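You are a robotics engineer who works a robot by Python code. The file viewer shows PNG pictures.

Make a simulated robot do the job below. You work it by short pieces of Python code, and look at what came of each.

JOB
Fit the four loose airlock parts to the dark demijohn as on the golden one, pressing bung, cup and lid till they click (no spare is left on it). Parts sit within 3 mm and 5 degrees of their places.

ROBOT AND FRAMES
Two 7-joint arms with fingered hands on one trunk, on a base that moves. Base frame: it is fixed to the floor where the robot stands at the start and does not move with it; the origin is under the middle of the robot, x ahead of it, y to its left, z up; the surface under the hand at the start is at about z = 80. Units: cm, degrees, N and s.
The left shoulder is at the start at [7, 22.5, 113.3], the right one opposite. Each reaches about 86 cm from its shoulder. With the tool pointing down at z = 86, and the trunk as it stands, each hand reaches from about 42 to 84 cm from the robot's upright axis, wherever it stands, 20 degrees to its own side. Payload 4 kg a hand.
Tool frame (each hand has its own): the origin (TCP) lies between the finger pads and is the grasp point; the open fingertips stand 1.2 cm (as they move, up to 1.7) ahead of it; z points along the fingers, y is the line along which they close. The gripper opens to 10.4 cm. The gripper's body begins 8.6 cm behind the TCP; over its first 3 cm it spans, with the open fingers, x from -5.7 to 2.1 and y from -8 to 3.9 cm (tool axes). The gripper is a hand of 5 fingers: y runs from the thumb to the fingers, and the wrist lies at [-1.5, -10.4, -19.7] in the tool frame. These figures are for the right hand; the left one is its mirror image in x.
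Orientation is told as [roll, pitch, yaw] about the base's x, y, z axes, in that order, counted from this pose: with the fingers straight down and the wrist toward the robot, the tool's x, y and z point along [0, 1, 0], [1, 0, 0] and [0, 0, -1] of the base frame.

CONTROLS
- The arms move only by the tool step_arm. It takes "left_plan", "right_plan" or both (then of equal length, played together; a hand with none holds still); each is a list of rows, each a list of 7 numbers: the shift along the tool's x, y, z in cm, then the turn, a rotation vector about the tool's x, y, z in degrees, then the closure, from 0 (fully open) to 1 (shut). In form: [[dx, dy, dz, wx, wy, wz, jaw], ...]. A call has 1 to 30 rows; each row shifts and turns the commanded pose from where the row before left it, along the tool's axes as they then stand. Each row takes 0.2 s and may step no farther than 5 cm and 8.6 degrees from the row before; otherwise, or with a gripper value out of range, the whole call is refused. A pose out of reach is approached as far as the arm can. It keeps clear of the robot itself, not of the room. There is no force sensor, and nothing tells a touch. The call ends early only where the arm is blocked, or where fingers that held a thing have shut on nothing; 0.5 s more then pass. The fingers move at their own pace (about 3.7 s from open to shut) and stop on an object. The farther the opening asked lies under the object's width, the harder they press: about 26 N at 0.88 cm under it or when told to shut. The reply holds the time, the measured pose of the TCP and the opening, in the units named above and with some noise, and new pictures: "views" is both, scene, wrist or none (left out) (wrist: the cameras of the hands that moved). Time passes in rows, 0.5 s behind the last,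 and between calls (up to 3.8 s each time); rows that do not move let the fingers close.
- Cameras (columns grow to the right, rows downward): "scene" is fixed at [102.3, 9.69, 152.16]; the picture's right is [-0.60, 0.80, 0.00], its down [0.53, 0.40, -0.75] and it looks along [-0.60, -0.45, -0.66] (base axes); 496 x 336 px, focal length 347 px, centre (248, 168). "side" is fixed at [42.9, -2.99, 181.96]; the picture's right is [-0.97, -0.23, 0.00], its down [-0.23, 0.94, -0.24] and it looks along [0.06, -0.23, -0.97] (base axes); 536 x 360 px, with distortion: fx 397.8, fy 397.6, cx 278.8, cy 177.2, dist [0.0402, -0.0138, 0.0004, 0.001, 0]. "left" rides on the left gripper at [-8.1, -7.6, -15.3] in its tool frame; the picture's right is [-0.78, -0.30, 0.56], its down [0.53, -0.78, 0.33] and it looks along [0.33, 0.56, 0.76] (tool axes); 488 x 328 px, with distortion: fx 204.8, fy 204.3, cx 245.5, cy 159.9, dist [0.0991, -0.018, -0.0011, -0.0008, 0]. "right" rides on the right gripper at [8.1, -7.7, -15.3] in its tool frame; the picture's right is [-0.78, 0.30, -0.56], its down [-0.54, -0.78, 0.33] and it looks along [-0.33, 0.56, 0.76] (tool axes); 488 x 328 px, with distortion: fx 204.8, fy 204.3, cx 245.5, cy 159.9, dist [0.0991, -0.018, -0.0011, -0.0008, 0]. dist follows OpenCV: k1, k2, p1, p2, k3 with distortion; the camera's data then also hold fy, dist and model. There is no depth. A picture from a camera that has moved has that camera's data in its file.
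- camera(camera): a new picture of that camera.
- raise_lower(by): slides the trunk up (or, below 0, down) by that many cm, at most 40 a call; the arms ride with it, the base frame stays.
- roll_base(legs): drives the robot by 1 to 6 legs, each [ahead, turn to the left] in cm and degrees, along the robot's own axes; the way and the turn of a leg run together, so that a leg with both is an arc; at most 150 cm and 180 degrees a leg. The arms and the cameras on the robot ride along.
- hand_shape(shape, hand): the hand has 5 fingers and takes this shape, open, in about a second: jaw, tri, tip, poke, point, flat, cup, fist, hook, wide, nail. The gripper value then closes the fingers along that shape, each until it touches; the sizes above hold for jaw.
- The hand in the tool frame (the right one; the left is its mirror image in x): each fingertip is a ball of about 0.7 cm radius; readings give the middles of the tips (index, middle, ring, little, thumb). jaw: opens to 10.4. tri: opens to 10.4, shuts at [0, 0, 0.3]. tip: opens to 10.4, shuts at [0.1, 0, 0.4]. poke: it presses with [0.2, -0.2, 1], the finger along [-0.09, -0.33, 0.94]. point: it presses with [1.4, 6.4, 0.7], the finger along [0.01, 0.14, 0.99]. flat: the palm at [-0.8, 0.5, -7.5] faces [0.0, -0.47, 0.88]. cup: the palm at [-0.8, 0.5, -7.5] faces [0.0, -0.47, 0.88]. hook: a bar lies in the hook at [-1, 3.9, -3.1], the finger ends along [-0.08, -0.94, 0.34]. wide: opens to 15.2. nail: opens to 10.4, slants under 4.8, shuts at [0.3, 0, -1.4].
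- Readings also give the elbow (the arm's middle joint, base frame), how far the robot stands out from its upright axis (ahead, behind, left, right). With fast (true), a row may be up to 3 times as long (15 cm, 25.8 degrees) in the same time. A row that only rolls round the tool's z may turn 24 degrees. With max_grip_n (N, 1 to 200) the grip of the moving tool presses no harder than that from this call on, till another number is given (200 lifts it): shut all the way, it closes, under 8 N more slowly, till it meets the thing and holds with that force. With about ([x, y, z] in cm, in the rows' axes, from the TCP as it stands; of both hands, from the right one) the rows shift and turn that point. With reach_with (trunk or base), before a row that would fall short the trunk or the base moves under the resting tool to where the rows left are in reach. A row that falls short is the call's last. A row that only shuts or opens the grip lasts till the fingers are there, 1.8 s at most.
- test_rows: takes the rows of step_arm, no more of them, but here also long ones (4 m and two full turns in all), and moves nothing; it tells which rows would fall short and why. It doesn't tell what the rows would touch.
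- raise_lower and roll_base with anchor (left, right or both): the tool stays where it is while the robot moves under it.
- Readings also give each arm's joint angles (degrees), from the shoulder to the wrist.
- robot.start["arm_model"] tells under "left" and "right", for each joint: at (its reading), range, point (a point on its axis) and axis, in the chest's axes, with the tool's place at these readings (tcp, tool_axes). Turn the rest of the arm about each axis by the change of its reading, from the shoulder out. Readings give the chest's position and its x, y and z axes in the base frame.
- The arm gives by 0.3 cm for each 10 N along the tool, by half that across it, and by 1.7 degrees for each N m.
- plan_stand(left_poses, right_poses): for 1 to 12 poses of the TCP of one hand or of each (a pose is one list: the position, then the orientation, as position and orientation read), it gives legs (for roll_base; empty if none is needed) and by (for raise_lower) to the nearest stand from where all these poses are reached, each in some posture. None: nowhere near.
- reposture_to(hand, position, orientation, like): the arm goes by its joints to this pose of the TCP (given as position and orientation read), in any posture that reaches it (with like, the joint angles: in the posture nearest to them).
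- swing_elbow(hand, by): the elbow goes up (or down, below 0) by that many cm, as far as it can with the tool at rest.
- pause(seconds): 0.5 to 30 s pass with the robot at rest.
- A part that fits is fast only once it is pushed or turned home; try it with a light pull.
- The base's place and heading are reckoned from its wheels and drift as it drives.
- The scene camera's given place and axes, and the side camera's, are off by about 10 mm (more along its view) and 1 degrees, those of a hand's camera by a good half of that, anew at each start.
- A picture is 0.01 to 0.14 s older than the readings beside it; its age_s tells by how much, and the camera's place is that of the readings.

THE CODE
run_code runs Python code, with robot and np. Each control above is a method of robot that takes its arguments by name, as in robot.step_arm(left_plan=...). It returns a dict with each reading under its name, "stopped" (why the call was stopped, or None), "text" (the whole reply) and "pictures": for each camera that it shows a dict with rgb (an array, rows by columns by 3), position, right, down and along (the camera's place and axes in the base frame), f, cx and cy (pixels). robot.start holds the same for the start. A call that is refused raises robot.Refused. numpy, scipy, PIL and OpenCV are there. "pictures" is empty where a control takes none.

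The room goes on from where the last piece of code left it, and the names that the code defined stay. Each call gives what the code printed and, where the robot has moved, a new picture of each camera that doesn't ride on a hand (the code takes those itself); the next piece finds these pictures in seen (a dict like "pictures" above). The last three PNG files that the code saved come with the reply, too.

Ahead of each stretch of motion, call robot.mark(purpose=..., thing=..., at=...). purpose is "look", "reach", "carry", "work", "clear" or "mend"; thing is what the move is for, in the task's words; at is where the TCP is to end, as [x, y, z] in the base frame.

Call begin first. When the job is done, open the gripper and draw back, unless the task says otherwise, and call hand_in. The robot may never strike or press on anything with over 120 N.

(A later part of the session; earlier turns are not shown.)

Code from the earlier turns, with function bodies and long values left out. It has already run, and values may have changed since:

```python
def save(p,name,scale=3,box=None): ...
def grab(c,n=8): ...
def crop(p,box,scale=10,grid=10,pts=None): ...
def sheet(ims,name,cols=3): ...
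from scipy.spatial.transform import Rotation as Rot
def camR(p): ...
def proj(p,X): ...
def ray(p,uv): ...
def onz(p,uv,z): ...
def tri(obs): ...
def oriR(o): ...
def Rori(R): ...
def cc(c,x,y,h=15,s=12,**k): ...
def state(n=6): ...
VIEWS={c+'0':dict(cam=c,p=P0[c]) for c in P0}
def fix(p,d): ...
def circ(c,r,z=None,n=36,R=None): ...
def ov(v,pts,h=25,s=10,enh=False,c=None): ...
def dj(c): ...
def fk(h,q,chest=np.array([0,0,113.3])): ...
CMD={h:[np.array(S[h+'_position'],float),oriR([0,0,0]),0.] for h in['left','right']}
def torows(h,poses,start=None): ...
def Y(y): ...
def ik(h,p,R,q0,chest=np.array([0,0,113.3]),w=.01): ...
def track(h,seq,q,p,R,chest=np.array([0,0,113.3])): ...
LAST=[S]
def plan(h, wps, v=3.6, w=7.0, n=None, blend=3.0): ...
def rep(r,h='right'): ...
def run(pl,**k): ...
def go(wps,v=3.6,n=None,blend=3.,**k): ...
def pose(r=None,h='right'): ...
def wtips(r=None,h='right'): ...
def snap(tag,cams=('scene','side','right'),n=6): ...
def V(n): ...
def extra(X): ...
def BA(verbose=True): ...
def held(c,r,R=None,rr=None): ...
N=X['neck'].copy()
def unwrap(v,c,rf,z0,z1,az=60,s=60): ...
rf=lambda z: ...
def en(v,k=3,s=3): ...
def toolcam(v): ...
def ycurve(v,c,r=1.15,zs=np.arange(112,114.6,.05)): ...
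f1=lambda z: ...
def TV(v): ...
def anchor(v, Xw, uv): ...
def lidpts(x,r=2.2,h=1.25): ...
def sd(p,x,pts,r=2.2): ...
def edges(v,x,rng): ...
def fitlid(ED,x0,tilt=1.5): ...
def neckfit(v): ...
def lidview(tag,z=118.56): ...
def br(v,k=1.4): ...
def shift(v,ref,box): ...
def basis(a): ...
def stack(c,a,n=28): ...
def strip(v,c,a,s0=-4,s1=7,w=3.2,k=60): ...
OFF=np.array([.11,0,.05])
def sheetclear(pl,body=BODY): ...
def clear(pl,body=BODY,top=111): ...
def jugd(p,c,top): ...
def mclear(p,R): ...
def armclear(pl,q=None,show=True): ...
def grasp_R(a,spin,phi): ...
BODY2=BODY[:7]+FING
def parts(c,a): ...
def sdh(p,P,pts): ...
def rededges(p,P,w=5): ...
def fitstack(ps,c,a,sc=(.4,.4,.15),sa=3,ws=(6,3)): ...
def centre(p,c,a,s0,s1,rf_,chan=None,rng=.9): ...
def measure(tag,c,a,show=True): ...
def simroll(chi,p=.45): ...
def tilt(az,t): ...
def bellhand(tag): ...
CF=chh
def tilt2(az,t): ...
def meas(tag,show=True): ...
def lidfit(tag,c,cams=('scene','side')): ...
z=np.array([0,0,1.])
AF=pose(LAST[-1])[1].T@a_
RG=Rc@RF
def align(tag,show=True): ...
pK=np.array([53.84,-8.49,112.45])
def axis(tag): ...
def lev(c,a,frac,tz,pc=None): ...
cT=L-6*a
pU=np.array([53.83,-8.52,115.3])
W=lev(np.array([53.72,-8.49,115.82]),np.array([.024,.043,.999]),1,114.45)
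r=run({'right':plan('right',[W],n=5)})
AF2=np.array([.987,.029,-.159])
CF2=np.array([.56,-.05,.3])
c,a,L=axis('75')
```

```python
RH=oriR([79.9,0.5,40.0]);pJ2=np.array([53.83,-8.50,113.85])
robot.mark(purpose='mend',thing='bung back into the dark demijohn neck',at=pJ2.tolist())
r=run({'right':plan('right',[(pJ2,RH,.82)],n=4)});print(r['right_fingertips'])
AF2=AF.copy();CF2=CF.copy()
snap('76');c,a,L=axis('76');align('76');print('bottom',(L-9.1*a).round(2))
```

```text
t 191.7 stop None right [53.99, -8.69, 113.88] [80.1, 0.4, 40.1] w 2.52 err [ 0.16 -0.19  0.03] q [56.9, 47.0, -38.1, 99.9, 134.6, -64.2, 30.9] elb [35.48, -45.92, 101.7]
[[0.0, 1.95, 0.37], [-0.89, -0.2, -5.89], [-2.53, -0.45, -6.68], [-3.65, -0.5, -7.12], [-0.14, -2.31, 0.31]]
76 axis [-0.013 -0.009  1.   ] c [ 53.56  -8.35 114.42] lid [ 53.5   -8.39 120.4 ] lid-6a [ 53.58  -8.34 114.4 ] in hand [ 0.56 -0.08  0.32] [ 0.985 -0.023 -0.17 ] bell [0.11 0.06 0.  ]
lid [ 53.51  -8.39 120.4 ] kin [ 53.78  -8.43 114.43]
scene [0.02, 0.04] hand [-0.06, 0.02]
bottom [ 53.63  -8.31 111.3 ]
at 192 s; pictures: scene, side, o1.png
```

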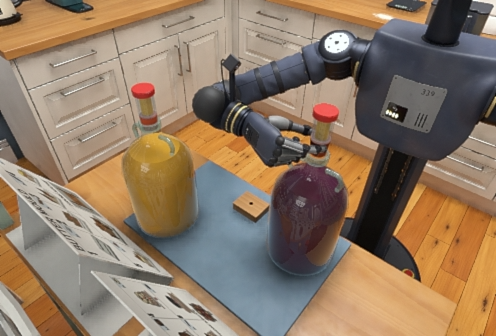

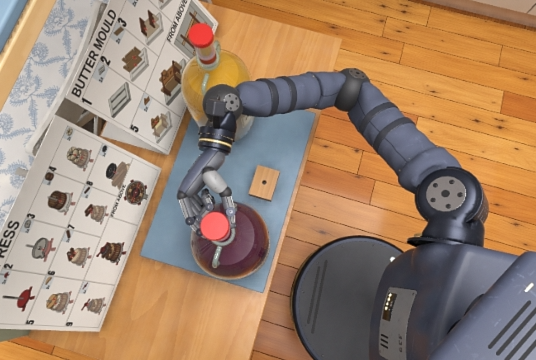

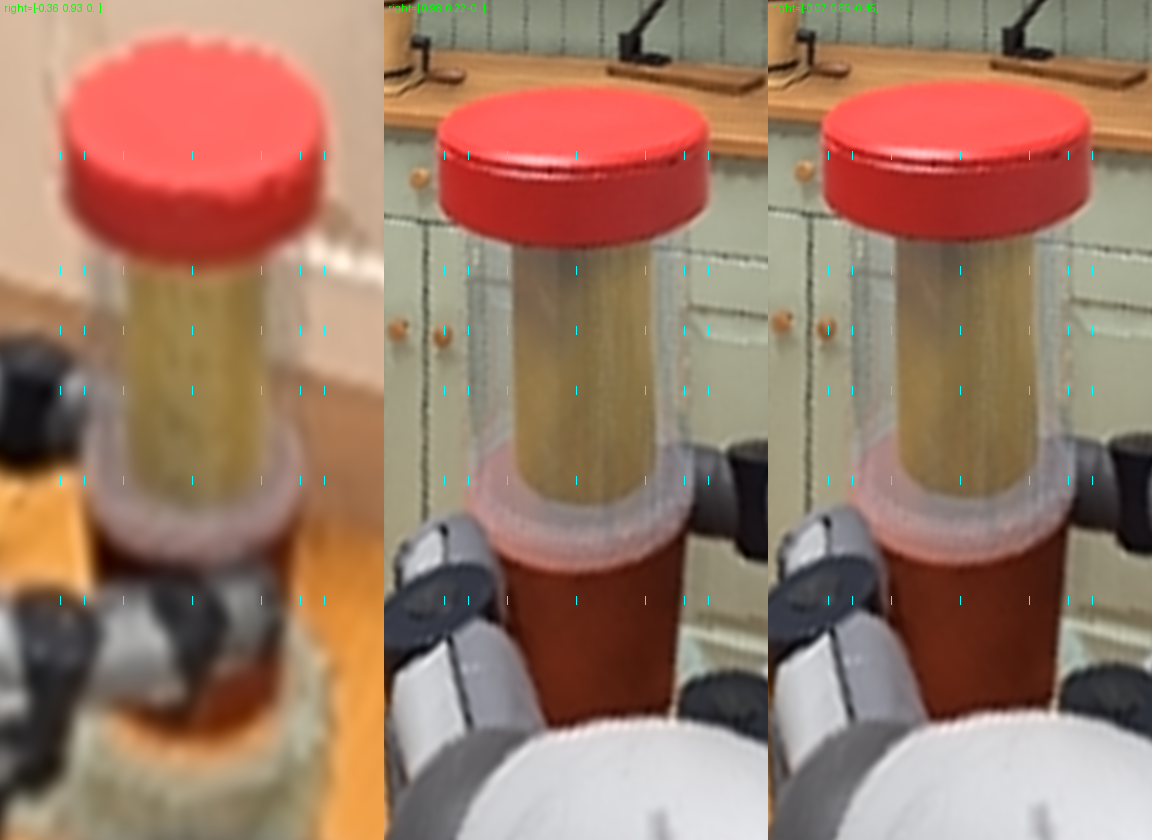

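```python
robot.mark(purpose='mend',thing='bung back into the dark demijohn neck',at=pK.tolist())
r=run({'right':plan('right',[(pK,RG,.82)],v=.5,w=1)});print(r['right_fingertips'])
snap('77');c,a,L=axis('77')
if abs(L[2]-118.98)<.15 and np.linalg.norm(L[:2]-[53.62,-8.36])<.2:
    pL=np.array([53.88,-8.48,111.3])
    robot.mark(purpose='work',thing='bung (press home)',at=pL.tolist())
    pl=plan('right',[(pL,RG,.82)],n=7)
    r=run({'right':pl+[pl[-1]]});print(r['right_fingertips'])
    snap('78');c,a,L=axis('78');align('78')
    print(shift('scene78','scene66',(308,106,340,134)),shift('side78','side66',(198,210,232,244)))
```

```text
t 193.0 stop None right [54.21, -8.72, 112.45] [79.5, 0.8, 40.0] w 2.52 err [ 0.37 -0.23  0.  ] q [55.6, 47.1, -38.4, 99.7, 134.0, -64.5, 29.7] elb [35.22, -46.05, 101.34]
[[0.0, 1.95, 0.37], [-0.89, -0.2, -5.89], [-2.53, -0.45, -6.68], [-3.65, -0.5, -7.12], [-0.14, -2.31, 0.31]]
77 axis [-0.016  0.006  1.   ] c [ 53.76  -8.36 113.  ] lid [ 53.58  -8.37 119.  ] lid-6a [ 53.68  -8.41 113.01] in hand [ 0.56 -0.08  0.32] [ 0.986 -0.022 -0.167] bell [0.12 0.02 0.  ]
t 195.1 stop None right [54.15, -8.64, 112.01] [79.9, -0.1, 40.1] w 2.45 err [ 0.27 -0.16  0.71] q [54.3, 46.8, -37.9, 99.5, 134.3, -64.3, 28.0] elb [35.24, -45.74, 101.12]
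[[0.0, 1.95, 0.37], [-0.89, -0.2, -5.89], [-2.53, -0.45, -6.68], [-3.65, -0.5, -7.12], [0.07, -2.3, 0.36]]
78 axis [-0.003 -0.005  1.   ] c [ 53.71  -8.32 112.56] lid [ 53.62  -8.38 118.61] lid-6a [ 53.64  -8.35 112.61] in hand [ 0.56 -0.08  0.31] [ 0.984 -0.004 -0.177] bell [ 0.16 -0.    0.  ]
lid [ 53.62  -8.37 118.61] kin [ 53.93  -8.38 112.56]
scene [-0.02, 0.02] hand [0.02, 0.02]
[-0.04  0.05] [ 0.08 -0.05]
at 195 s; pictures: scene, side, o1.png
```

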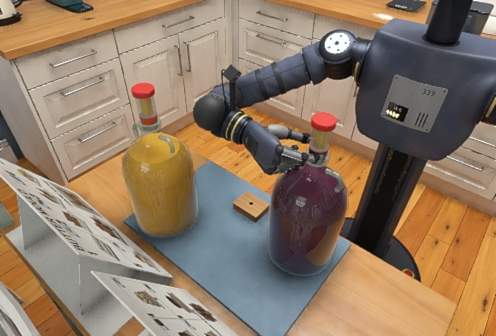

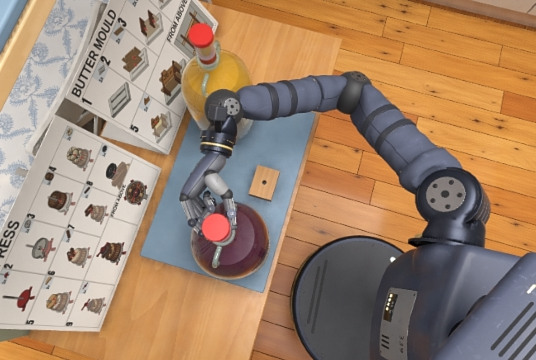

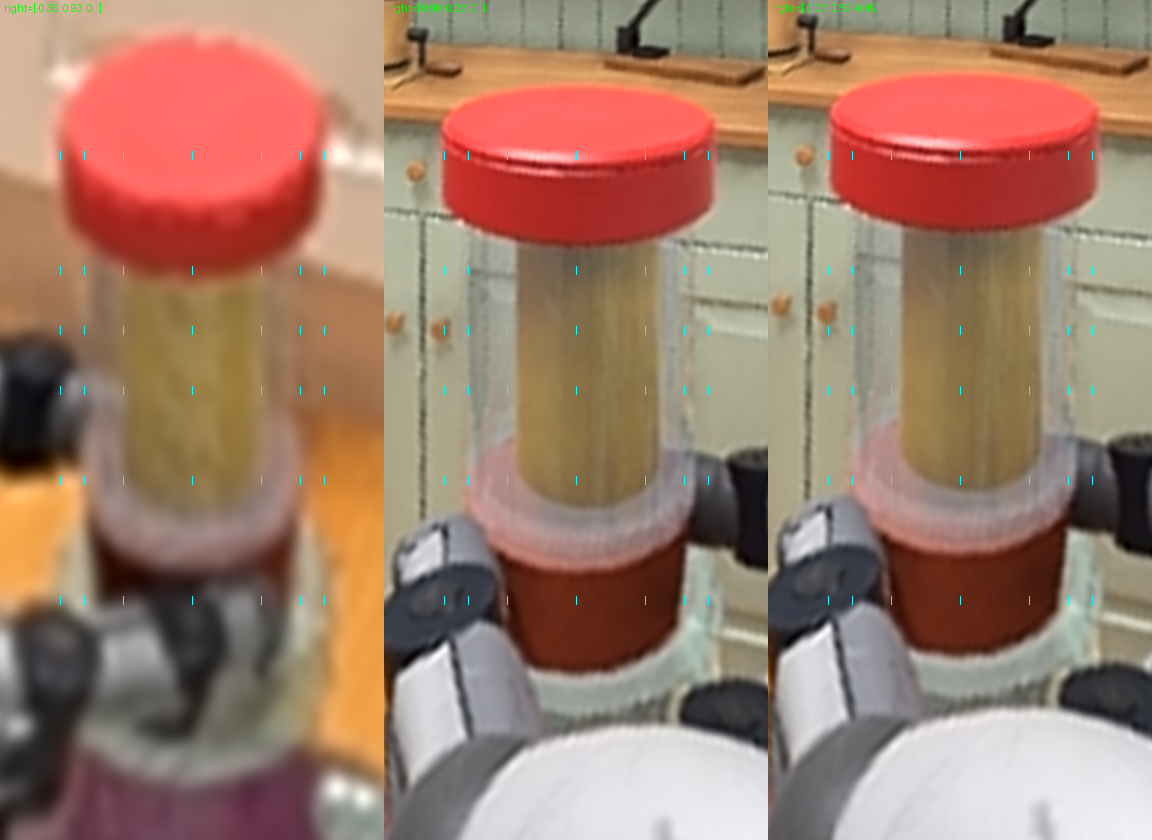

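```python
pM2=np.array([53.82,-8.50,112.38])
robot.mark(purpose='work',thing='bung (light pull to check)',at=pM2.tolist())
r=run({'right':plan('right',[(pM2,RG,.82)],n=7)});print(r['right_fingertips'])
snap('79');c,a,L=axis('79');align('79')
print(shift('scene79','scene78',(308,106,340,134)),shift('side79','side78',(198,210,232,244)))
print([(t,shift('right'+t,'right77',(168,140,215,190))) for t in('76','78','79')])
```

```text
t 197.0 stop None right [54.06, -8.64, 111.93] [79.4, 1.4, 39.9] w 2.63 err [ 0.24 -0.14 -0.45] q [55.2, 47.1, -38.4, 100.1, 133.4, -64.4, 30.1] elb [35.34, -45.94, 101.14]
[[0.42, 1.91, 0.43], [-0.89, -0.2, -5.89], [-2.53, -0.45, -6.68], [-3.65, -0.5, -7.12], [0.04, -2.25, 0.26]]
79 axis [-0.004 -0.006  1.   ] c [ 53.65  -8.35 112.48] lid [ 53.62  -8.39 118.62] lid-6a [ 53.65  -8.35 112.62] in hand [ 0.56 -0.1   0.33] [ 0.982 -0.032 -0.186] bell [0.14 0.01 0.  ]
lid [ 53.62  -8.39 118.61] kin [ 53.85  -8.37 112.48]
scene [-0.02, 0.0] hand [0.14, -0.1]
[-0.01 -0.05] [-0.04  0.01]
[('76', array([ 0.31, -0.24])), ('78', array([-0.33, -2.77])), ('79', array([-0.41, -0.33]))]
at 197 s; pictures: scene, side, o1.png
```

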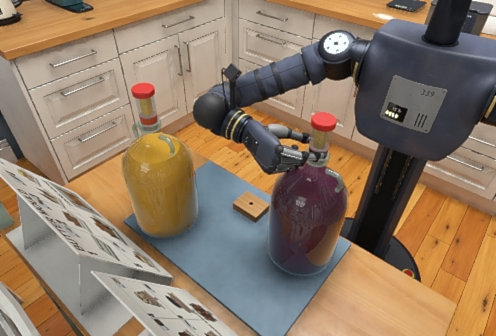

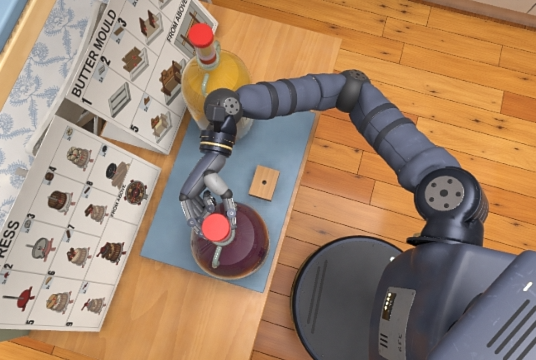

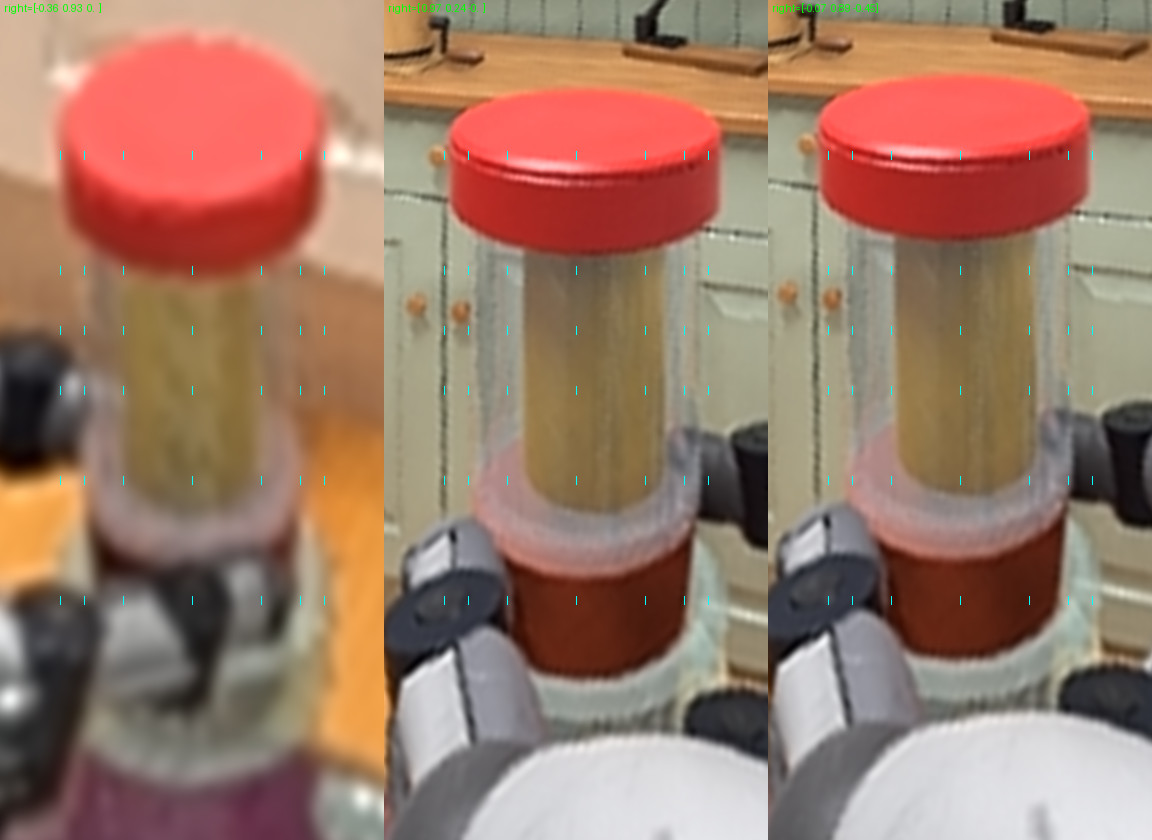

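```python
pN=np.array([53.82,-8.50,112.02])
robot.mark(purpose='clear',thing='bung',at=pN.tolist())
r=run({'right':plan('right',[(pN,RG,.82)],n=2)});print(r['right_fingertips'])
snap('80',('scene','side'))
s1=shift('scene80','scene78',(308,106,340,134));s2=shift('side80','side78',(198,210,232,244));print(s1,s2)
if max(np.abs(s1).max(),np.abs(s2).max())<.25:
    r=run({'right':[(pN,RG,.35)]});print(r['right_fingertips'])
    snap('81');align('81')
    print(shift('scene81','scene78',(308,106,340,134)),shift('side81','side78',(202,212,230,242)))
```

```text
t 197.9 stop None right [54.09, -8.54, 112.17] [79.7, 0.8, 40.0] w 2.51 err [ 0.27 -0.04  0.15] q [54.9, 46.8, -38.1, 99.8, 133.6, -64.3, 29.4] elb [35.07, -45.81, 101.04]
[[0.01, 2.14, 0.37], [-0.89, -0.2, -5.89], [-2.53, -0.45, -6.68], [-3.65, -0.5, -7.12], [0.23, -2.29, 0.37]]
[1.49 2.77] [-4.53  2.63]
at 198 s; pictures: scene, side
```

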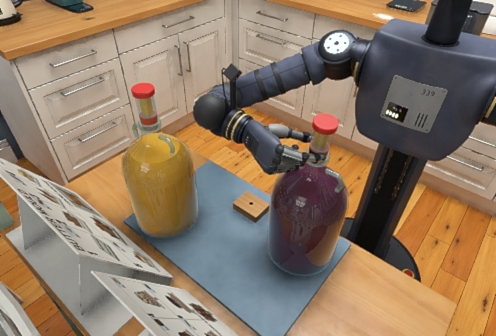

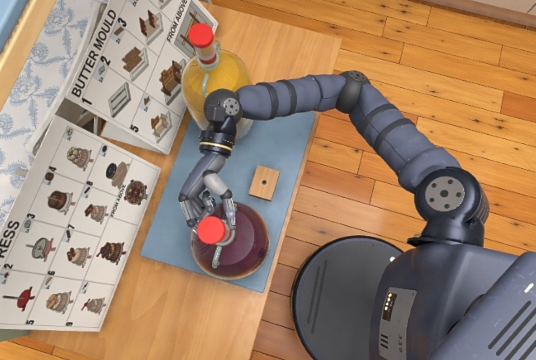

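```python
snap('80');AF2=np.array([.98,.09,-.17]);c,a,L=axis('80');align('80')
ims=[cc(V('scene'+t),314,140,32,7) for t in('78','79','80')]+[cc(V('side'+t),212,222,32,7) for t in('78','79','80')]
sheet(ims,'o2.png',3)
sheet([cc(V('right'+t),255,190,56,4) for t in('77','78','79','80','67','70')],'o3.png',3)
```

```text
80 axis [0.077 0.078 0.994] c [ 53.67  -8.25 112.72] lid [ 54.23  -7.81 118.77] lid-6a [ 53.77  -8.27 112.81] in hand [ 0.55 -0.03  0.29] [ 0.981  0.095 -0.168] bell [-0.09 -0.05  0.01]
lid [ 54.22  -7.81 118.77] kin [ 53.88  -8.27 112.72]
scene [0.34, 0.08] hand [0.58, 0.1]
at 198 s; pictures: o1.png, o2.png, o3.png
```

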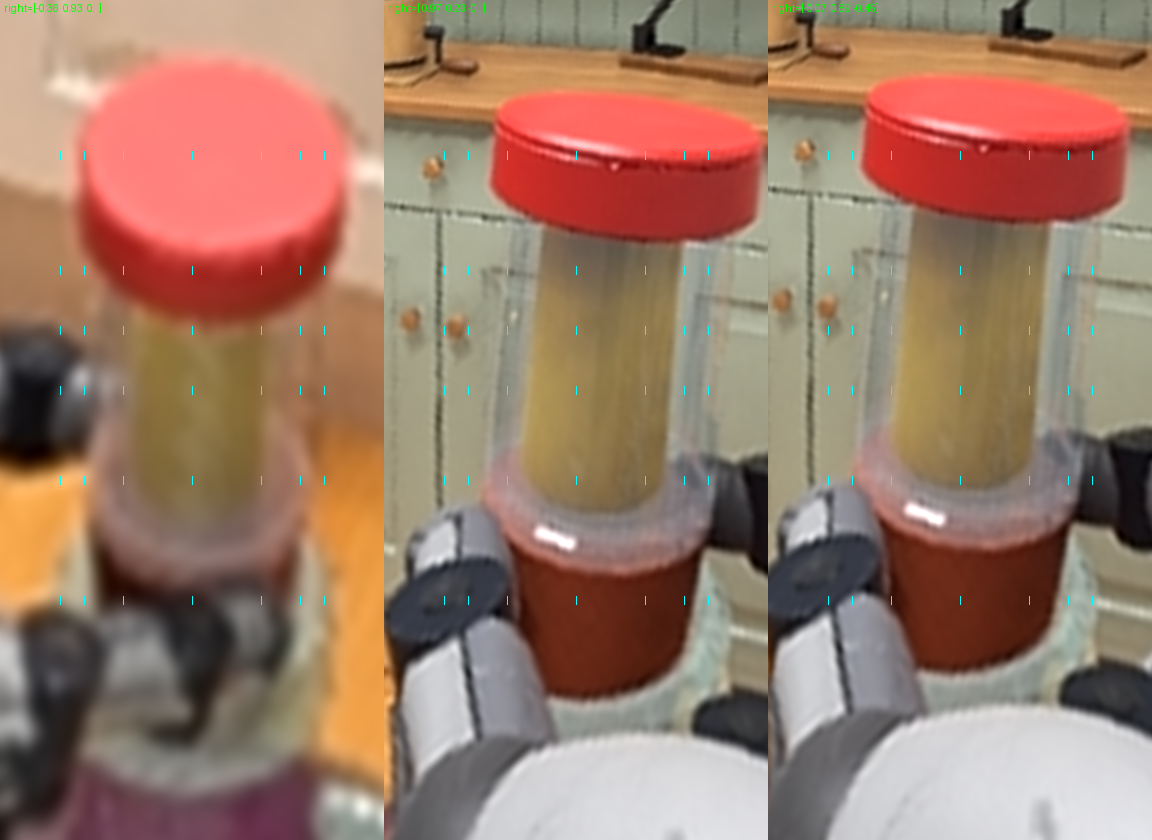

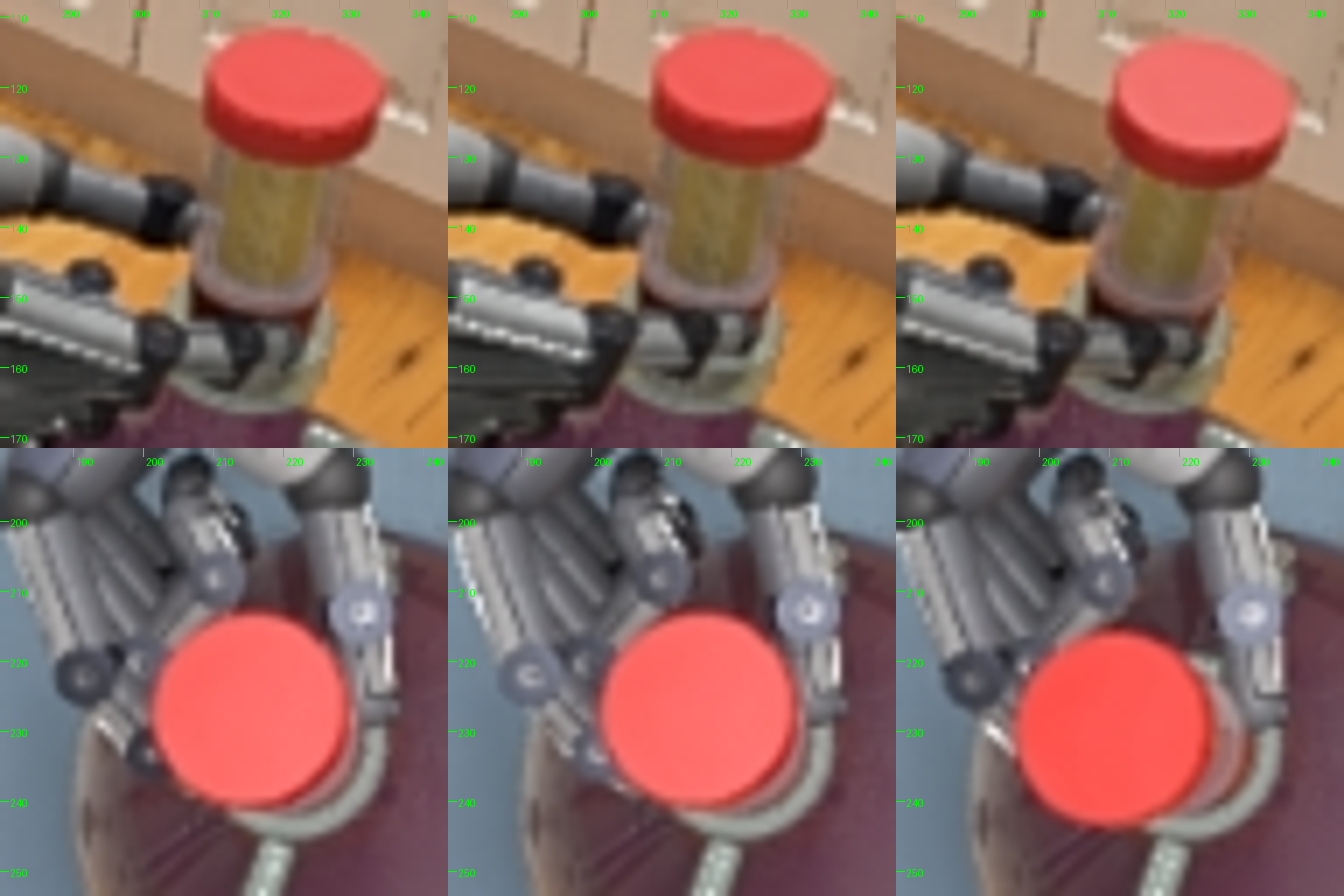

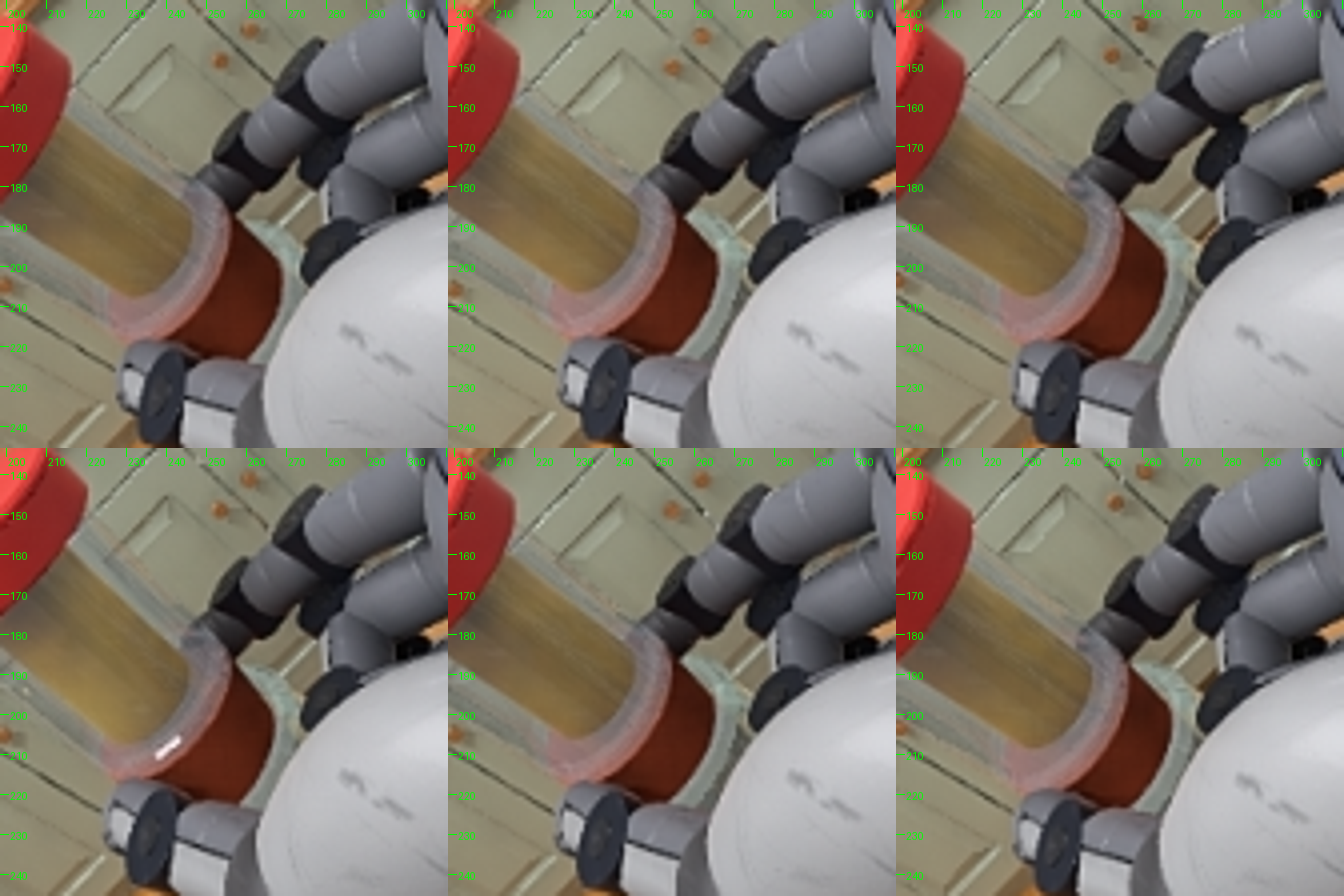

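```python
RI=Rot.from_rotvec(np.cross(np.array([.07,.07,.995]),z)*.7).as_matrix()@RG;print(Rori(RI))
clear([(np.array([53.83,-8.5,112.0]),RI,.82)],BODY2);armclear([(np.array([53.83,-8.5,112.0]),RI,.82)])
pU=np.array([53.80,-8.53,115.3])
robot.mark(purpose='mend',thing='bung (lift clear of the neck)',at=pU.tolist())
r=run({'right':plan('right',[(pU,RI,.82)],n=9)});print(r['right_fingertips'])
snap('82');c,a,L=axis('82');print('bottom',(L-9.1*a).round(2))
```

```text
[79.86732221 -3.05705184 40.00541035]
dark [16.6, 14.0, 7.7, 3.4, 2.8, 4.2, 3.1, 2.5, 0.8, 1.7, 2.6, 1.6, 2.6, 2.4, 3.5, 4.2, 5.1]
gold [14.7, 6.8, 11.8, 17.4, 22.2, 21.3, 21.5, 26.4, 26.0, 25.0, 25.1, 24.3, 23.5, 22.9, 21.9, 19.8, 16.6]
forearm dark/gold [14.1  6.9] q [ 52.  46. -36. 100. 134. -63.  26.] elb [ 35. -46. 100.] e 0.00
t 200.1 stop None right [54.02, -8.81, 115.13] [79.7, -2.8, 40.1] w 2.61 err [ 0.22 -0.28 -0.17] q [57.6, 46.7, -37.2, 99.8, 135.5, -63.7, 29.0] elb [35.95, -45.95, 101.82]
[[0.01, 2.14, 0.37], [-0.89, -0.2, -5.89], [-2.53, -0.45, -6.68], [-3.65, -0.5, -7.12], [0.26, -2.37, 0.26]]
82 axis [0.03  0.075 0.997] c [ 53.59  -8.59 115.67] lid [ 53.84  -8.17 121.76] lid-6a [ 53.66  -8.62 115.78] in hand [ 0.55 -0.03  0.28] [ 0.983  0.12  -0.14 ] bell [-0.38 -0.17  0.02]
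bottom [ 53.57  -8.85 112.69]
at 200 s; pictures: scene, side, o1.png
```

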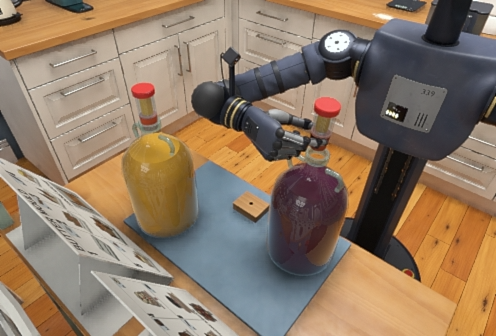

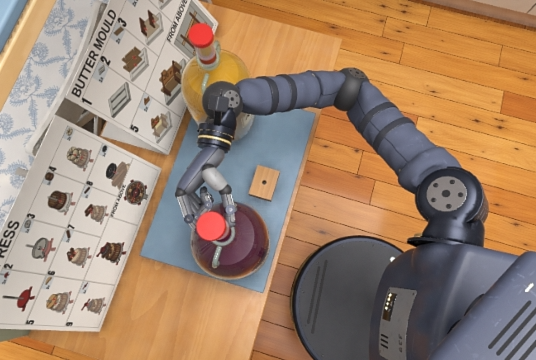

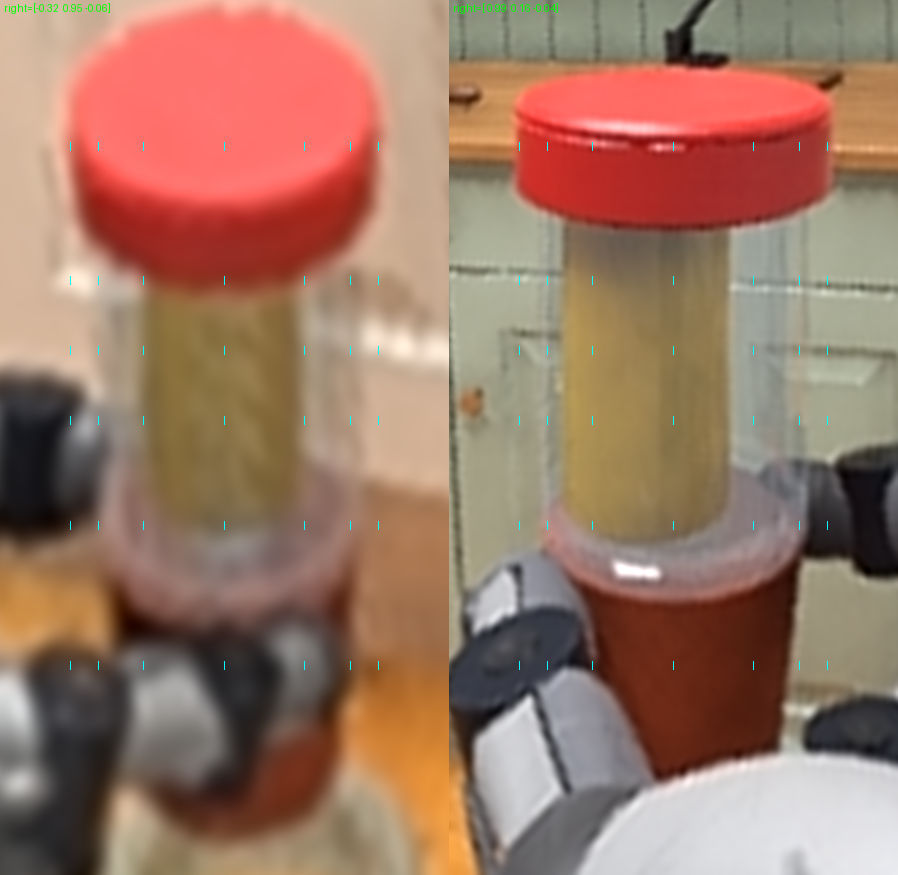

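```python
AF2=np.array([.983,.12,-.14]);AF2/=np.linalg.norm(AF2);CF2=np.array([.58,-.03,.28])
def tilt3(az,t,zz=116.2):
    RU=Rot.from_rotvec(np.cross(RG@AF2,z)).as_matrix()@RG
    ax=np.array([-np.sin(np.radians(az)),np.cos(np.radians(az)),0])
    return (np.array([53.85,-8.4,zz]),Rot.from_rotvec(ax*t,degrees=True).as_matrix()@RU,.82)
W0=tilt3(0,0,112);print(Rori(W0[1]));clear([W0],BODY2);armclear([W0])
T=tilt3(22,14);pl=plan('right',[T],v=1,w=3);clear(pl+[tilt3(22,23)],BODY2);armclear(pl+[tilt3(22,23)])
robot.mark(purpose='mend',thing='bell in the airlock cup (centre it)',at=T[0].tolist())
r=run({'right':pl});print(r['right_fingertips'])
snap('83');c,a,L=axis('83');print(shift('right83','right82',(172,130,222,182)))
```

```text
[81.88632281 -6.8649297  39.88856352]
dark [16.1, 13.5, 7.3, 3.2, 2.7, 4.2, 2.7, 2.6, 0.7, 1.6, 2.6, 1.5, 2.6, 2.1, 3.4, 3.9, 4.9]
gold [14.0, 6.1, 11.6, 17.4, 22.4, 21.3, 21.4, 26.5, 26.1, 25.0, 25.3, 24.5, 23.8, 23.1, 22.0, 20.0, 16.6]
forearm dark/gold [13.6  6.3] q [ 50.  46. -35. 100. 137. -61.  21.] elb [ 34. -45.  99.] e 0.00
dark [19.1, 15.3, 9.5, 4.4, 2.7, 5.5, 5.3, 3.7, 3.4, 4.1, 2.5, 2.5, 2.3, 2.5, 4.1, 4.8, 6.5]
gold [15.5, 7.3, 13.2, 18.2, 23.1, 22.1, 22.5, 27.0, 26.9, 25.8, 25.9, 25.3, 24.5, 24.0, 22.9, 20.7, 17.5]
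forearm dark/gold [15.4  7.4] q [ 62.  48. -43.  99. 138. -65.  48.] elb [ 36. -46. 104.] e 0.00
t 201.8 stop None right [54.2, -8.56, 116.06] [86.3, 6.2, 40.2] w 2.63 err [ 0.35 -0.16 -0.14] q [59.5, 47.0, -39.4, 99.1, 137.3, -64.1, 39.2] elb [36.02, -45.82, 102.75]
[[0.01, 2.14, 0.37], [-0.91, -0.3, -5.91], [-2.53, -0.45, -6.68], [-3.65, -0.5, -7.12], [0.26, -2.37, 0.26]]
83 axis [ 0.255 -0.015  0.967] c [ 53.93  -8.01 116.5 ] lid [ 55.32  -8.13 122.32] lid-6a [ 53.79  -8.04 116.52] in hand [ 0.58 -0.01  0.27] [ 0.968  0.08  -0.239] bell [ 0.13 -0.27 -0.04]
[ 3.92 -2.48]
at 202 s; pictures: scene, side, o1.png
```

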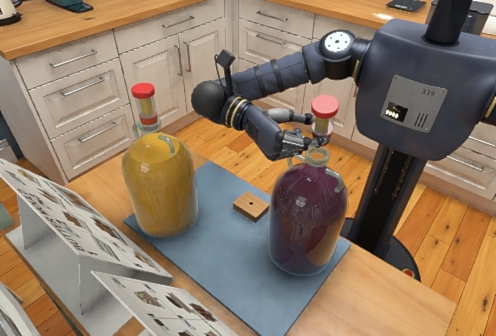

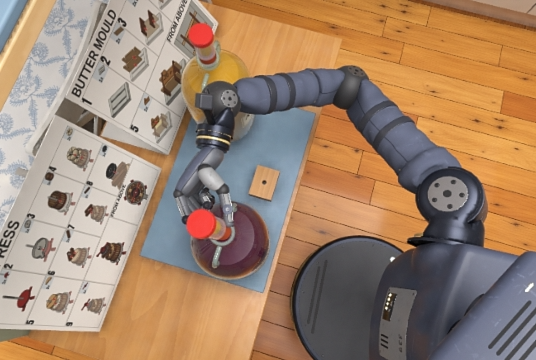

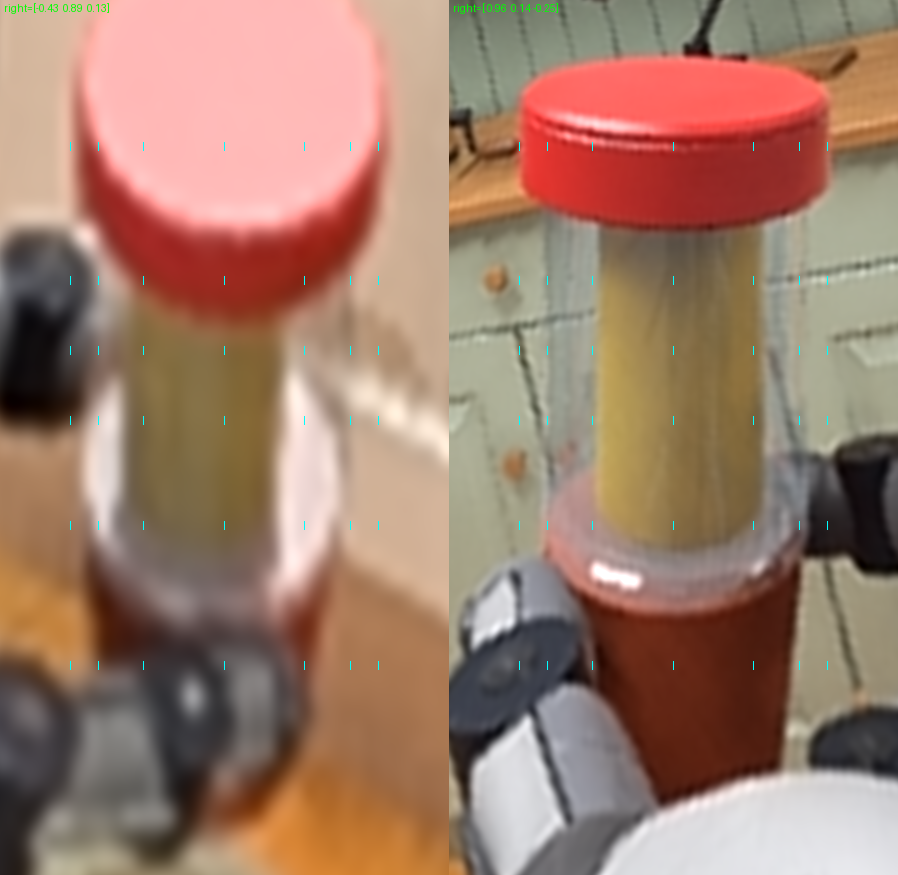

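```python
T=tilt3(0,0,114.9);T=(np.array([53.78,-8.36,114.9]),T[1],.82)
pl=plan('right',[T],v=1,w=2);clear(pl,BODY2);armclear(pl)
robot.mark(purpose='mend',thing='bung back into the dark demijohn neck',at=T[0].tolist())
r=run({'right':pl});print(r['right_fingertips'])
snap('84');c,a,L=axis('84');print(shift('right84','right82',(172,130,222,182)));print('bottom',(L-9.1*a).round(2))
```

```text
dark [18.3, 14.4, 8.6, 4.2, 3.1, 5.6, 4.6, 4.2, 2.9, 3.5, 3.1, 2.2, 2.7, 2.5, 3.9, 5.1, 5.8]
gold [14.9, 7.3, 12.7, 18.2, 23.3, 22.2, 22.3, 27.2, 26.9, 25.8, 26.1, 25.4, 24.7, 24.2, 23.0, 20.9, 17.6]
forearm dark/gold [14.5  7.4] q [ 54.  45. -35. 101. 137. -62.  25.] elb [ 35. -45. 100.] e 0.00
t 204.3 stop None right [53.96, -8.5, 114.95] [82.2, -7.1, 40.1] w 2.86 err [ 0.18 -0.14  0.05] q [53.4, 45.0, -34.2, 100.0, 136.8, -62.3, 24.8] elb [35.44, -44.93, 100.37]
[[0.69, 2.0, 0.56], [-0.93, -0.13, -5.98], [-2.53, -0.45, -6.68], [-3.65, -0.5, -7.12], [0.26, -2.37, 0.26]]
84 axis [ 0.08  -0.099  0.992] c [ 53.58  -8.32 115.52] lid [ 54.14  -8.87 121.54] lid-6a [ 53.66  -8.27 115.59] in hand [ 0.58 -0.01  0.27] [ 0.958  0.12  -0.26 ] bell [-0.18 -0.49 -0.03]
[ 4.91 -2.84]
bottom [ 53.42  -7.96 112.51]
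at 204 s; pictures: scene, side, o1.png
```

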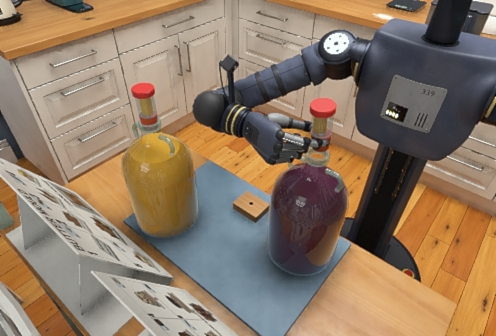

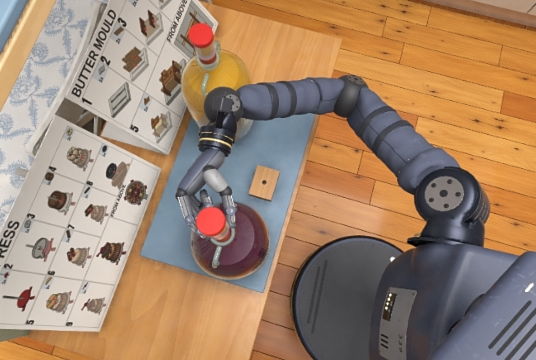

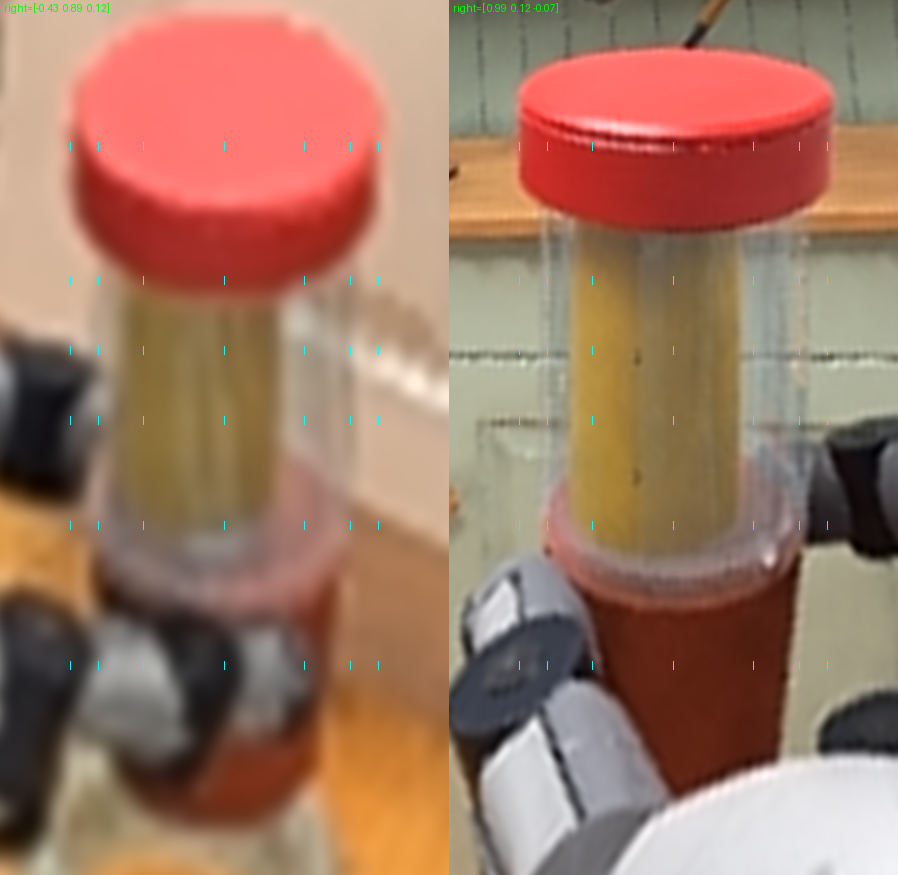

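```python
AF2=np.array([.958,.12,-.26]);AF2/=np.linalg.norm(AF2);CF2=np.array([.64,-.01,.26])
W=lev(np.array([53.63,-8.29,115.58]),a,1,114.75);print(W[0],Rori(W[1]))
pl=plan('right',[W],v=1,w=1.8);clear(pl+[(W[0]-[0,0,2.2],W[1],.82)],BODY2);armclear(pl)
robot.mark(purpose='mend',thing='airlock stack (stand it in the neck to grip anew)',at=W[0].tolist())
r=run({'right':pl});print(r['right_fingertips'])
snap('85');c,a,L=axis('85');print(shift('right85','right84',(175,128,225,180)));print('bottom',(L-9.1*a).round(2))
sheet([cc(V('right'+t),255,190,56,5) for t in('82','83','84','85')],'o3.png',2)
```

```text
[ 53.8253376   -8.48620744 114.11869128] [74.55094313 -6.6826288  40.75493647]
dark [16.8, 14.2, 8.0, 3.8, 3.5, 4.4, 3.2, 2.7, 0.9, 1.8, 2.8, 1.8, 3.1, 2.5, 3.9, 4.9, 5.6]
gold [15.0, 7.4, 12.2, 17.5, 22.3, 21.7, 21.6, 26.5, 26.2, 25.1, 25.3, 24.4, 23.6, 22.9, 22.0, 20.0, 16.8]
forearm dark/gold [14.6  7.5] q [ 57.  46. -36. 100. 133. -64.  25.] elb [ 36. -45. 102.] e 0.00
t 206.2 stop None right [54.02, -8.74, 114.19] [74.6, -6.4, 41.1] w 2.69 err [ 0.19 -0.25  0.07] q [57.0, 45.7, -36.0, 99.6, 132.6, -65.2, 24.5] elb [36.0, -45.52, 101.46]
[[0.37, 1.97, 0.48], [-0.93, -0.13, -5.98], [-2.53, -0.45, -6.68], [-3.65, -0.5, -7.12], [-0.24, -2.31, 0.31]]
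85 axis [-0.247  0.03   0.968] c [ 53.97  -9.35 114.73] lid [ 37.99 -14.29 111.62] lid-6a [ 39.48 -14.48 105.81] in hand [ 0.66 -0.11  0.32] [ 0.995 -0.057 -0.082] bell [-0.32  0.12 -0.08]
[-8.42 18.9 ]
bottom [ 40.24 -14.57 102.81]
at 206 s; pictures: scene, side, o1.png, o3.png
```

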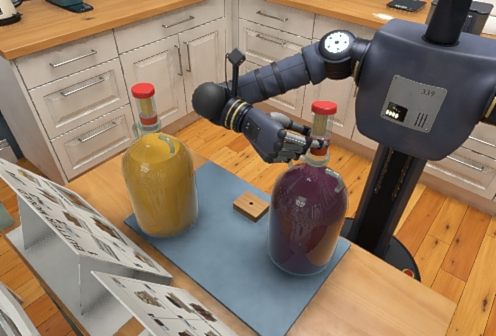

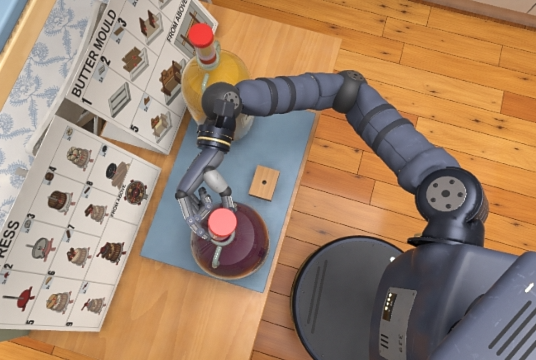

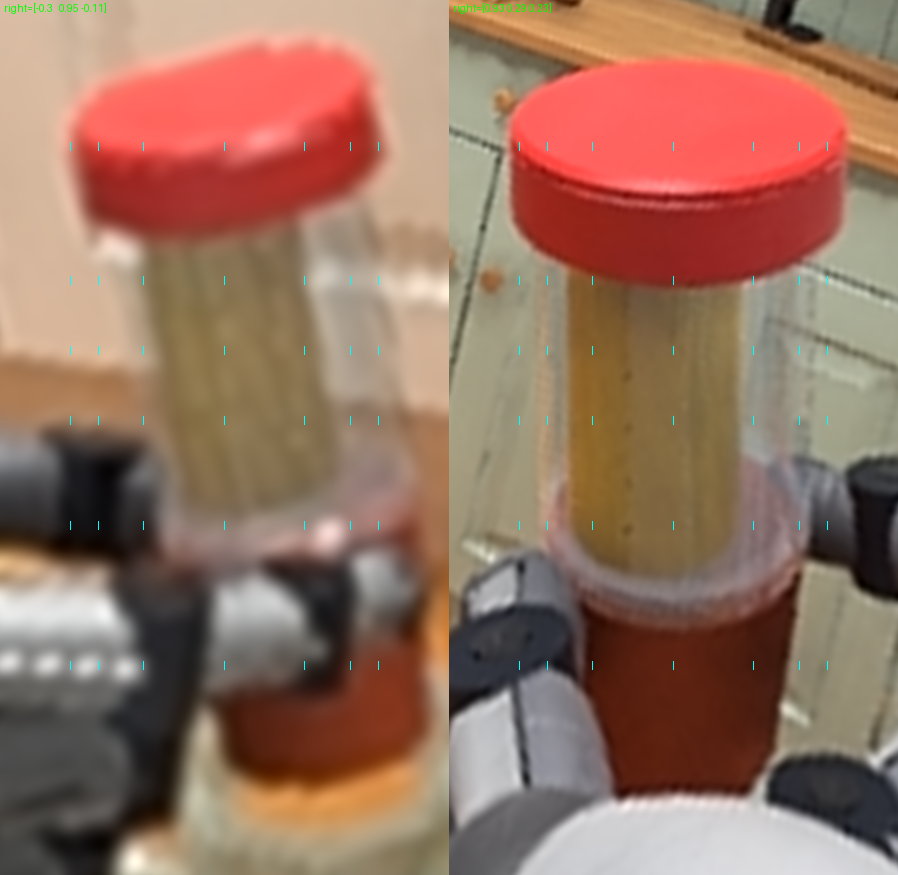

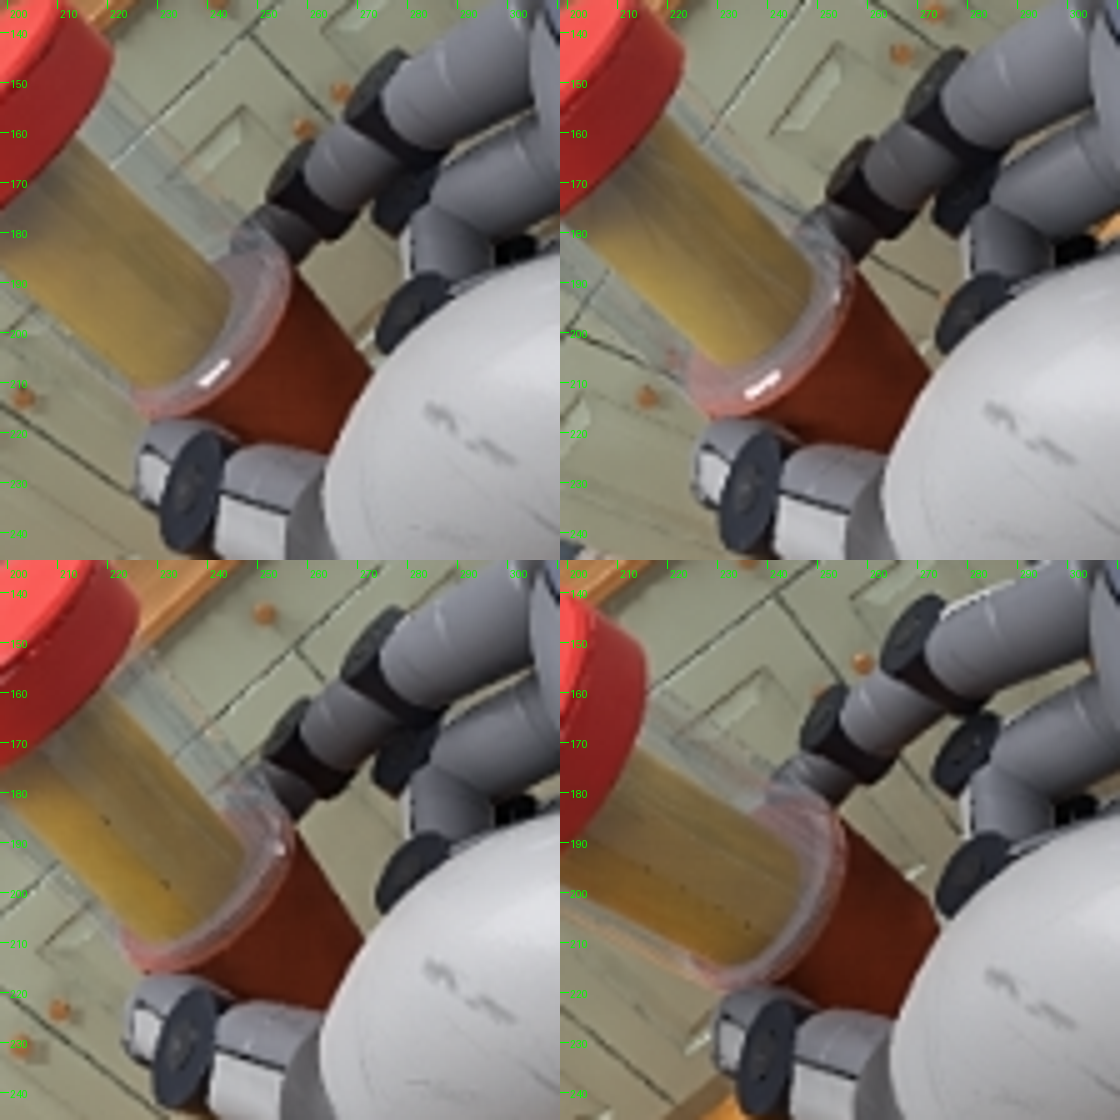

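```python
robot.mark(purpose='mend',thing='airlock stack (steady the grip)',at=CMD['right'][0].tolist())
H=tuple(CMD['right'])
r=run({'right':[H,H]},max_grip_n=10);print(r['right_fingertips'])
snap('86')
r=robot.pause(seconds=.5);LAST.append(r);rep(r);print(r['right_fingertips'])
snap('87')
sheet([cc(V('right'+t),235,180,80,4) for t in('86','87')]+[cc(V('scene'+t),318,130,40,8) for t in('86','87')],'o3.png',2)
```

```text
t 207.1 stop None right [54.03, -8.74, 114.2] [74.6, -6.4, 41.1] w 2.65 err [ 0.2  -0.25  0.08] q [57.0, 45.7, -36.0, 99.6, 132.6, -65.2, 24.5] elb [36.21, -45.36, 101.42]
[[0.0, 1.95, 0.45], [-0.96, -0.25, -5.94], [-2.53, -0.45, -6.68], [-3.65, -0.5, -7.12], [0.19, -2.46, 0.28]]
t 207.6 stop None right [54.03, -8.74, 114.2] [74.6, -6.4, 41.1] w 2.68 err [ 0.2  -0.25  0.08] q [57.0, 45.7, -36.0, 99.6, 132.6, -65.2, 24.5] elb [36.21, -45.36, 101.42]
[[0.0, 1.95, 0.45], [-0.96, -0.25, -5.94], [-2.53, -0.45, -6.68], [-3.65, -0.5, -7.12], [0.05, -2.4, 0.37]]
at 208 s; pictures: scene, side, o3.png
```

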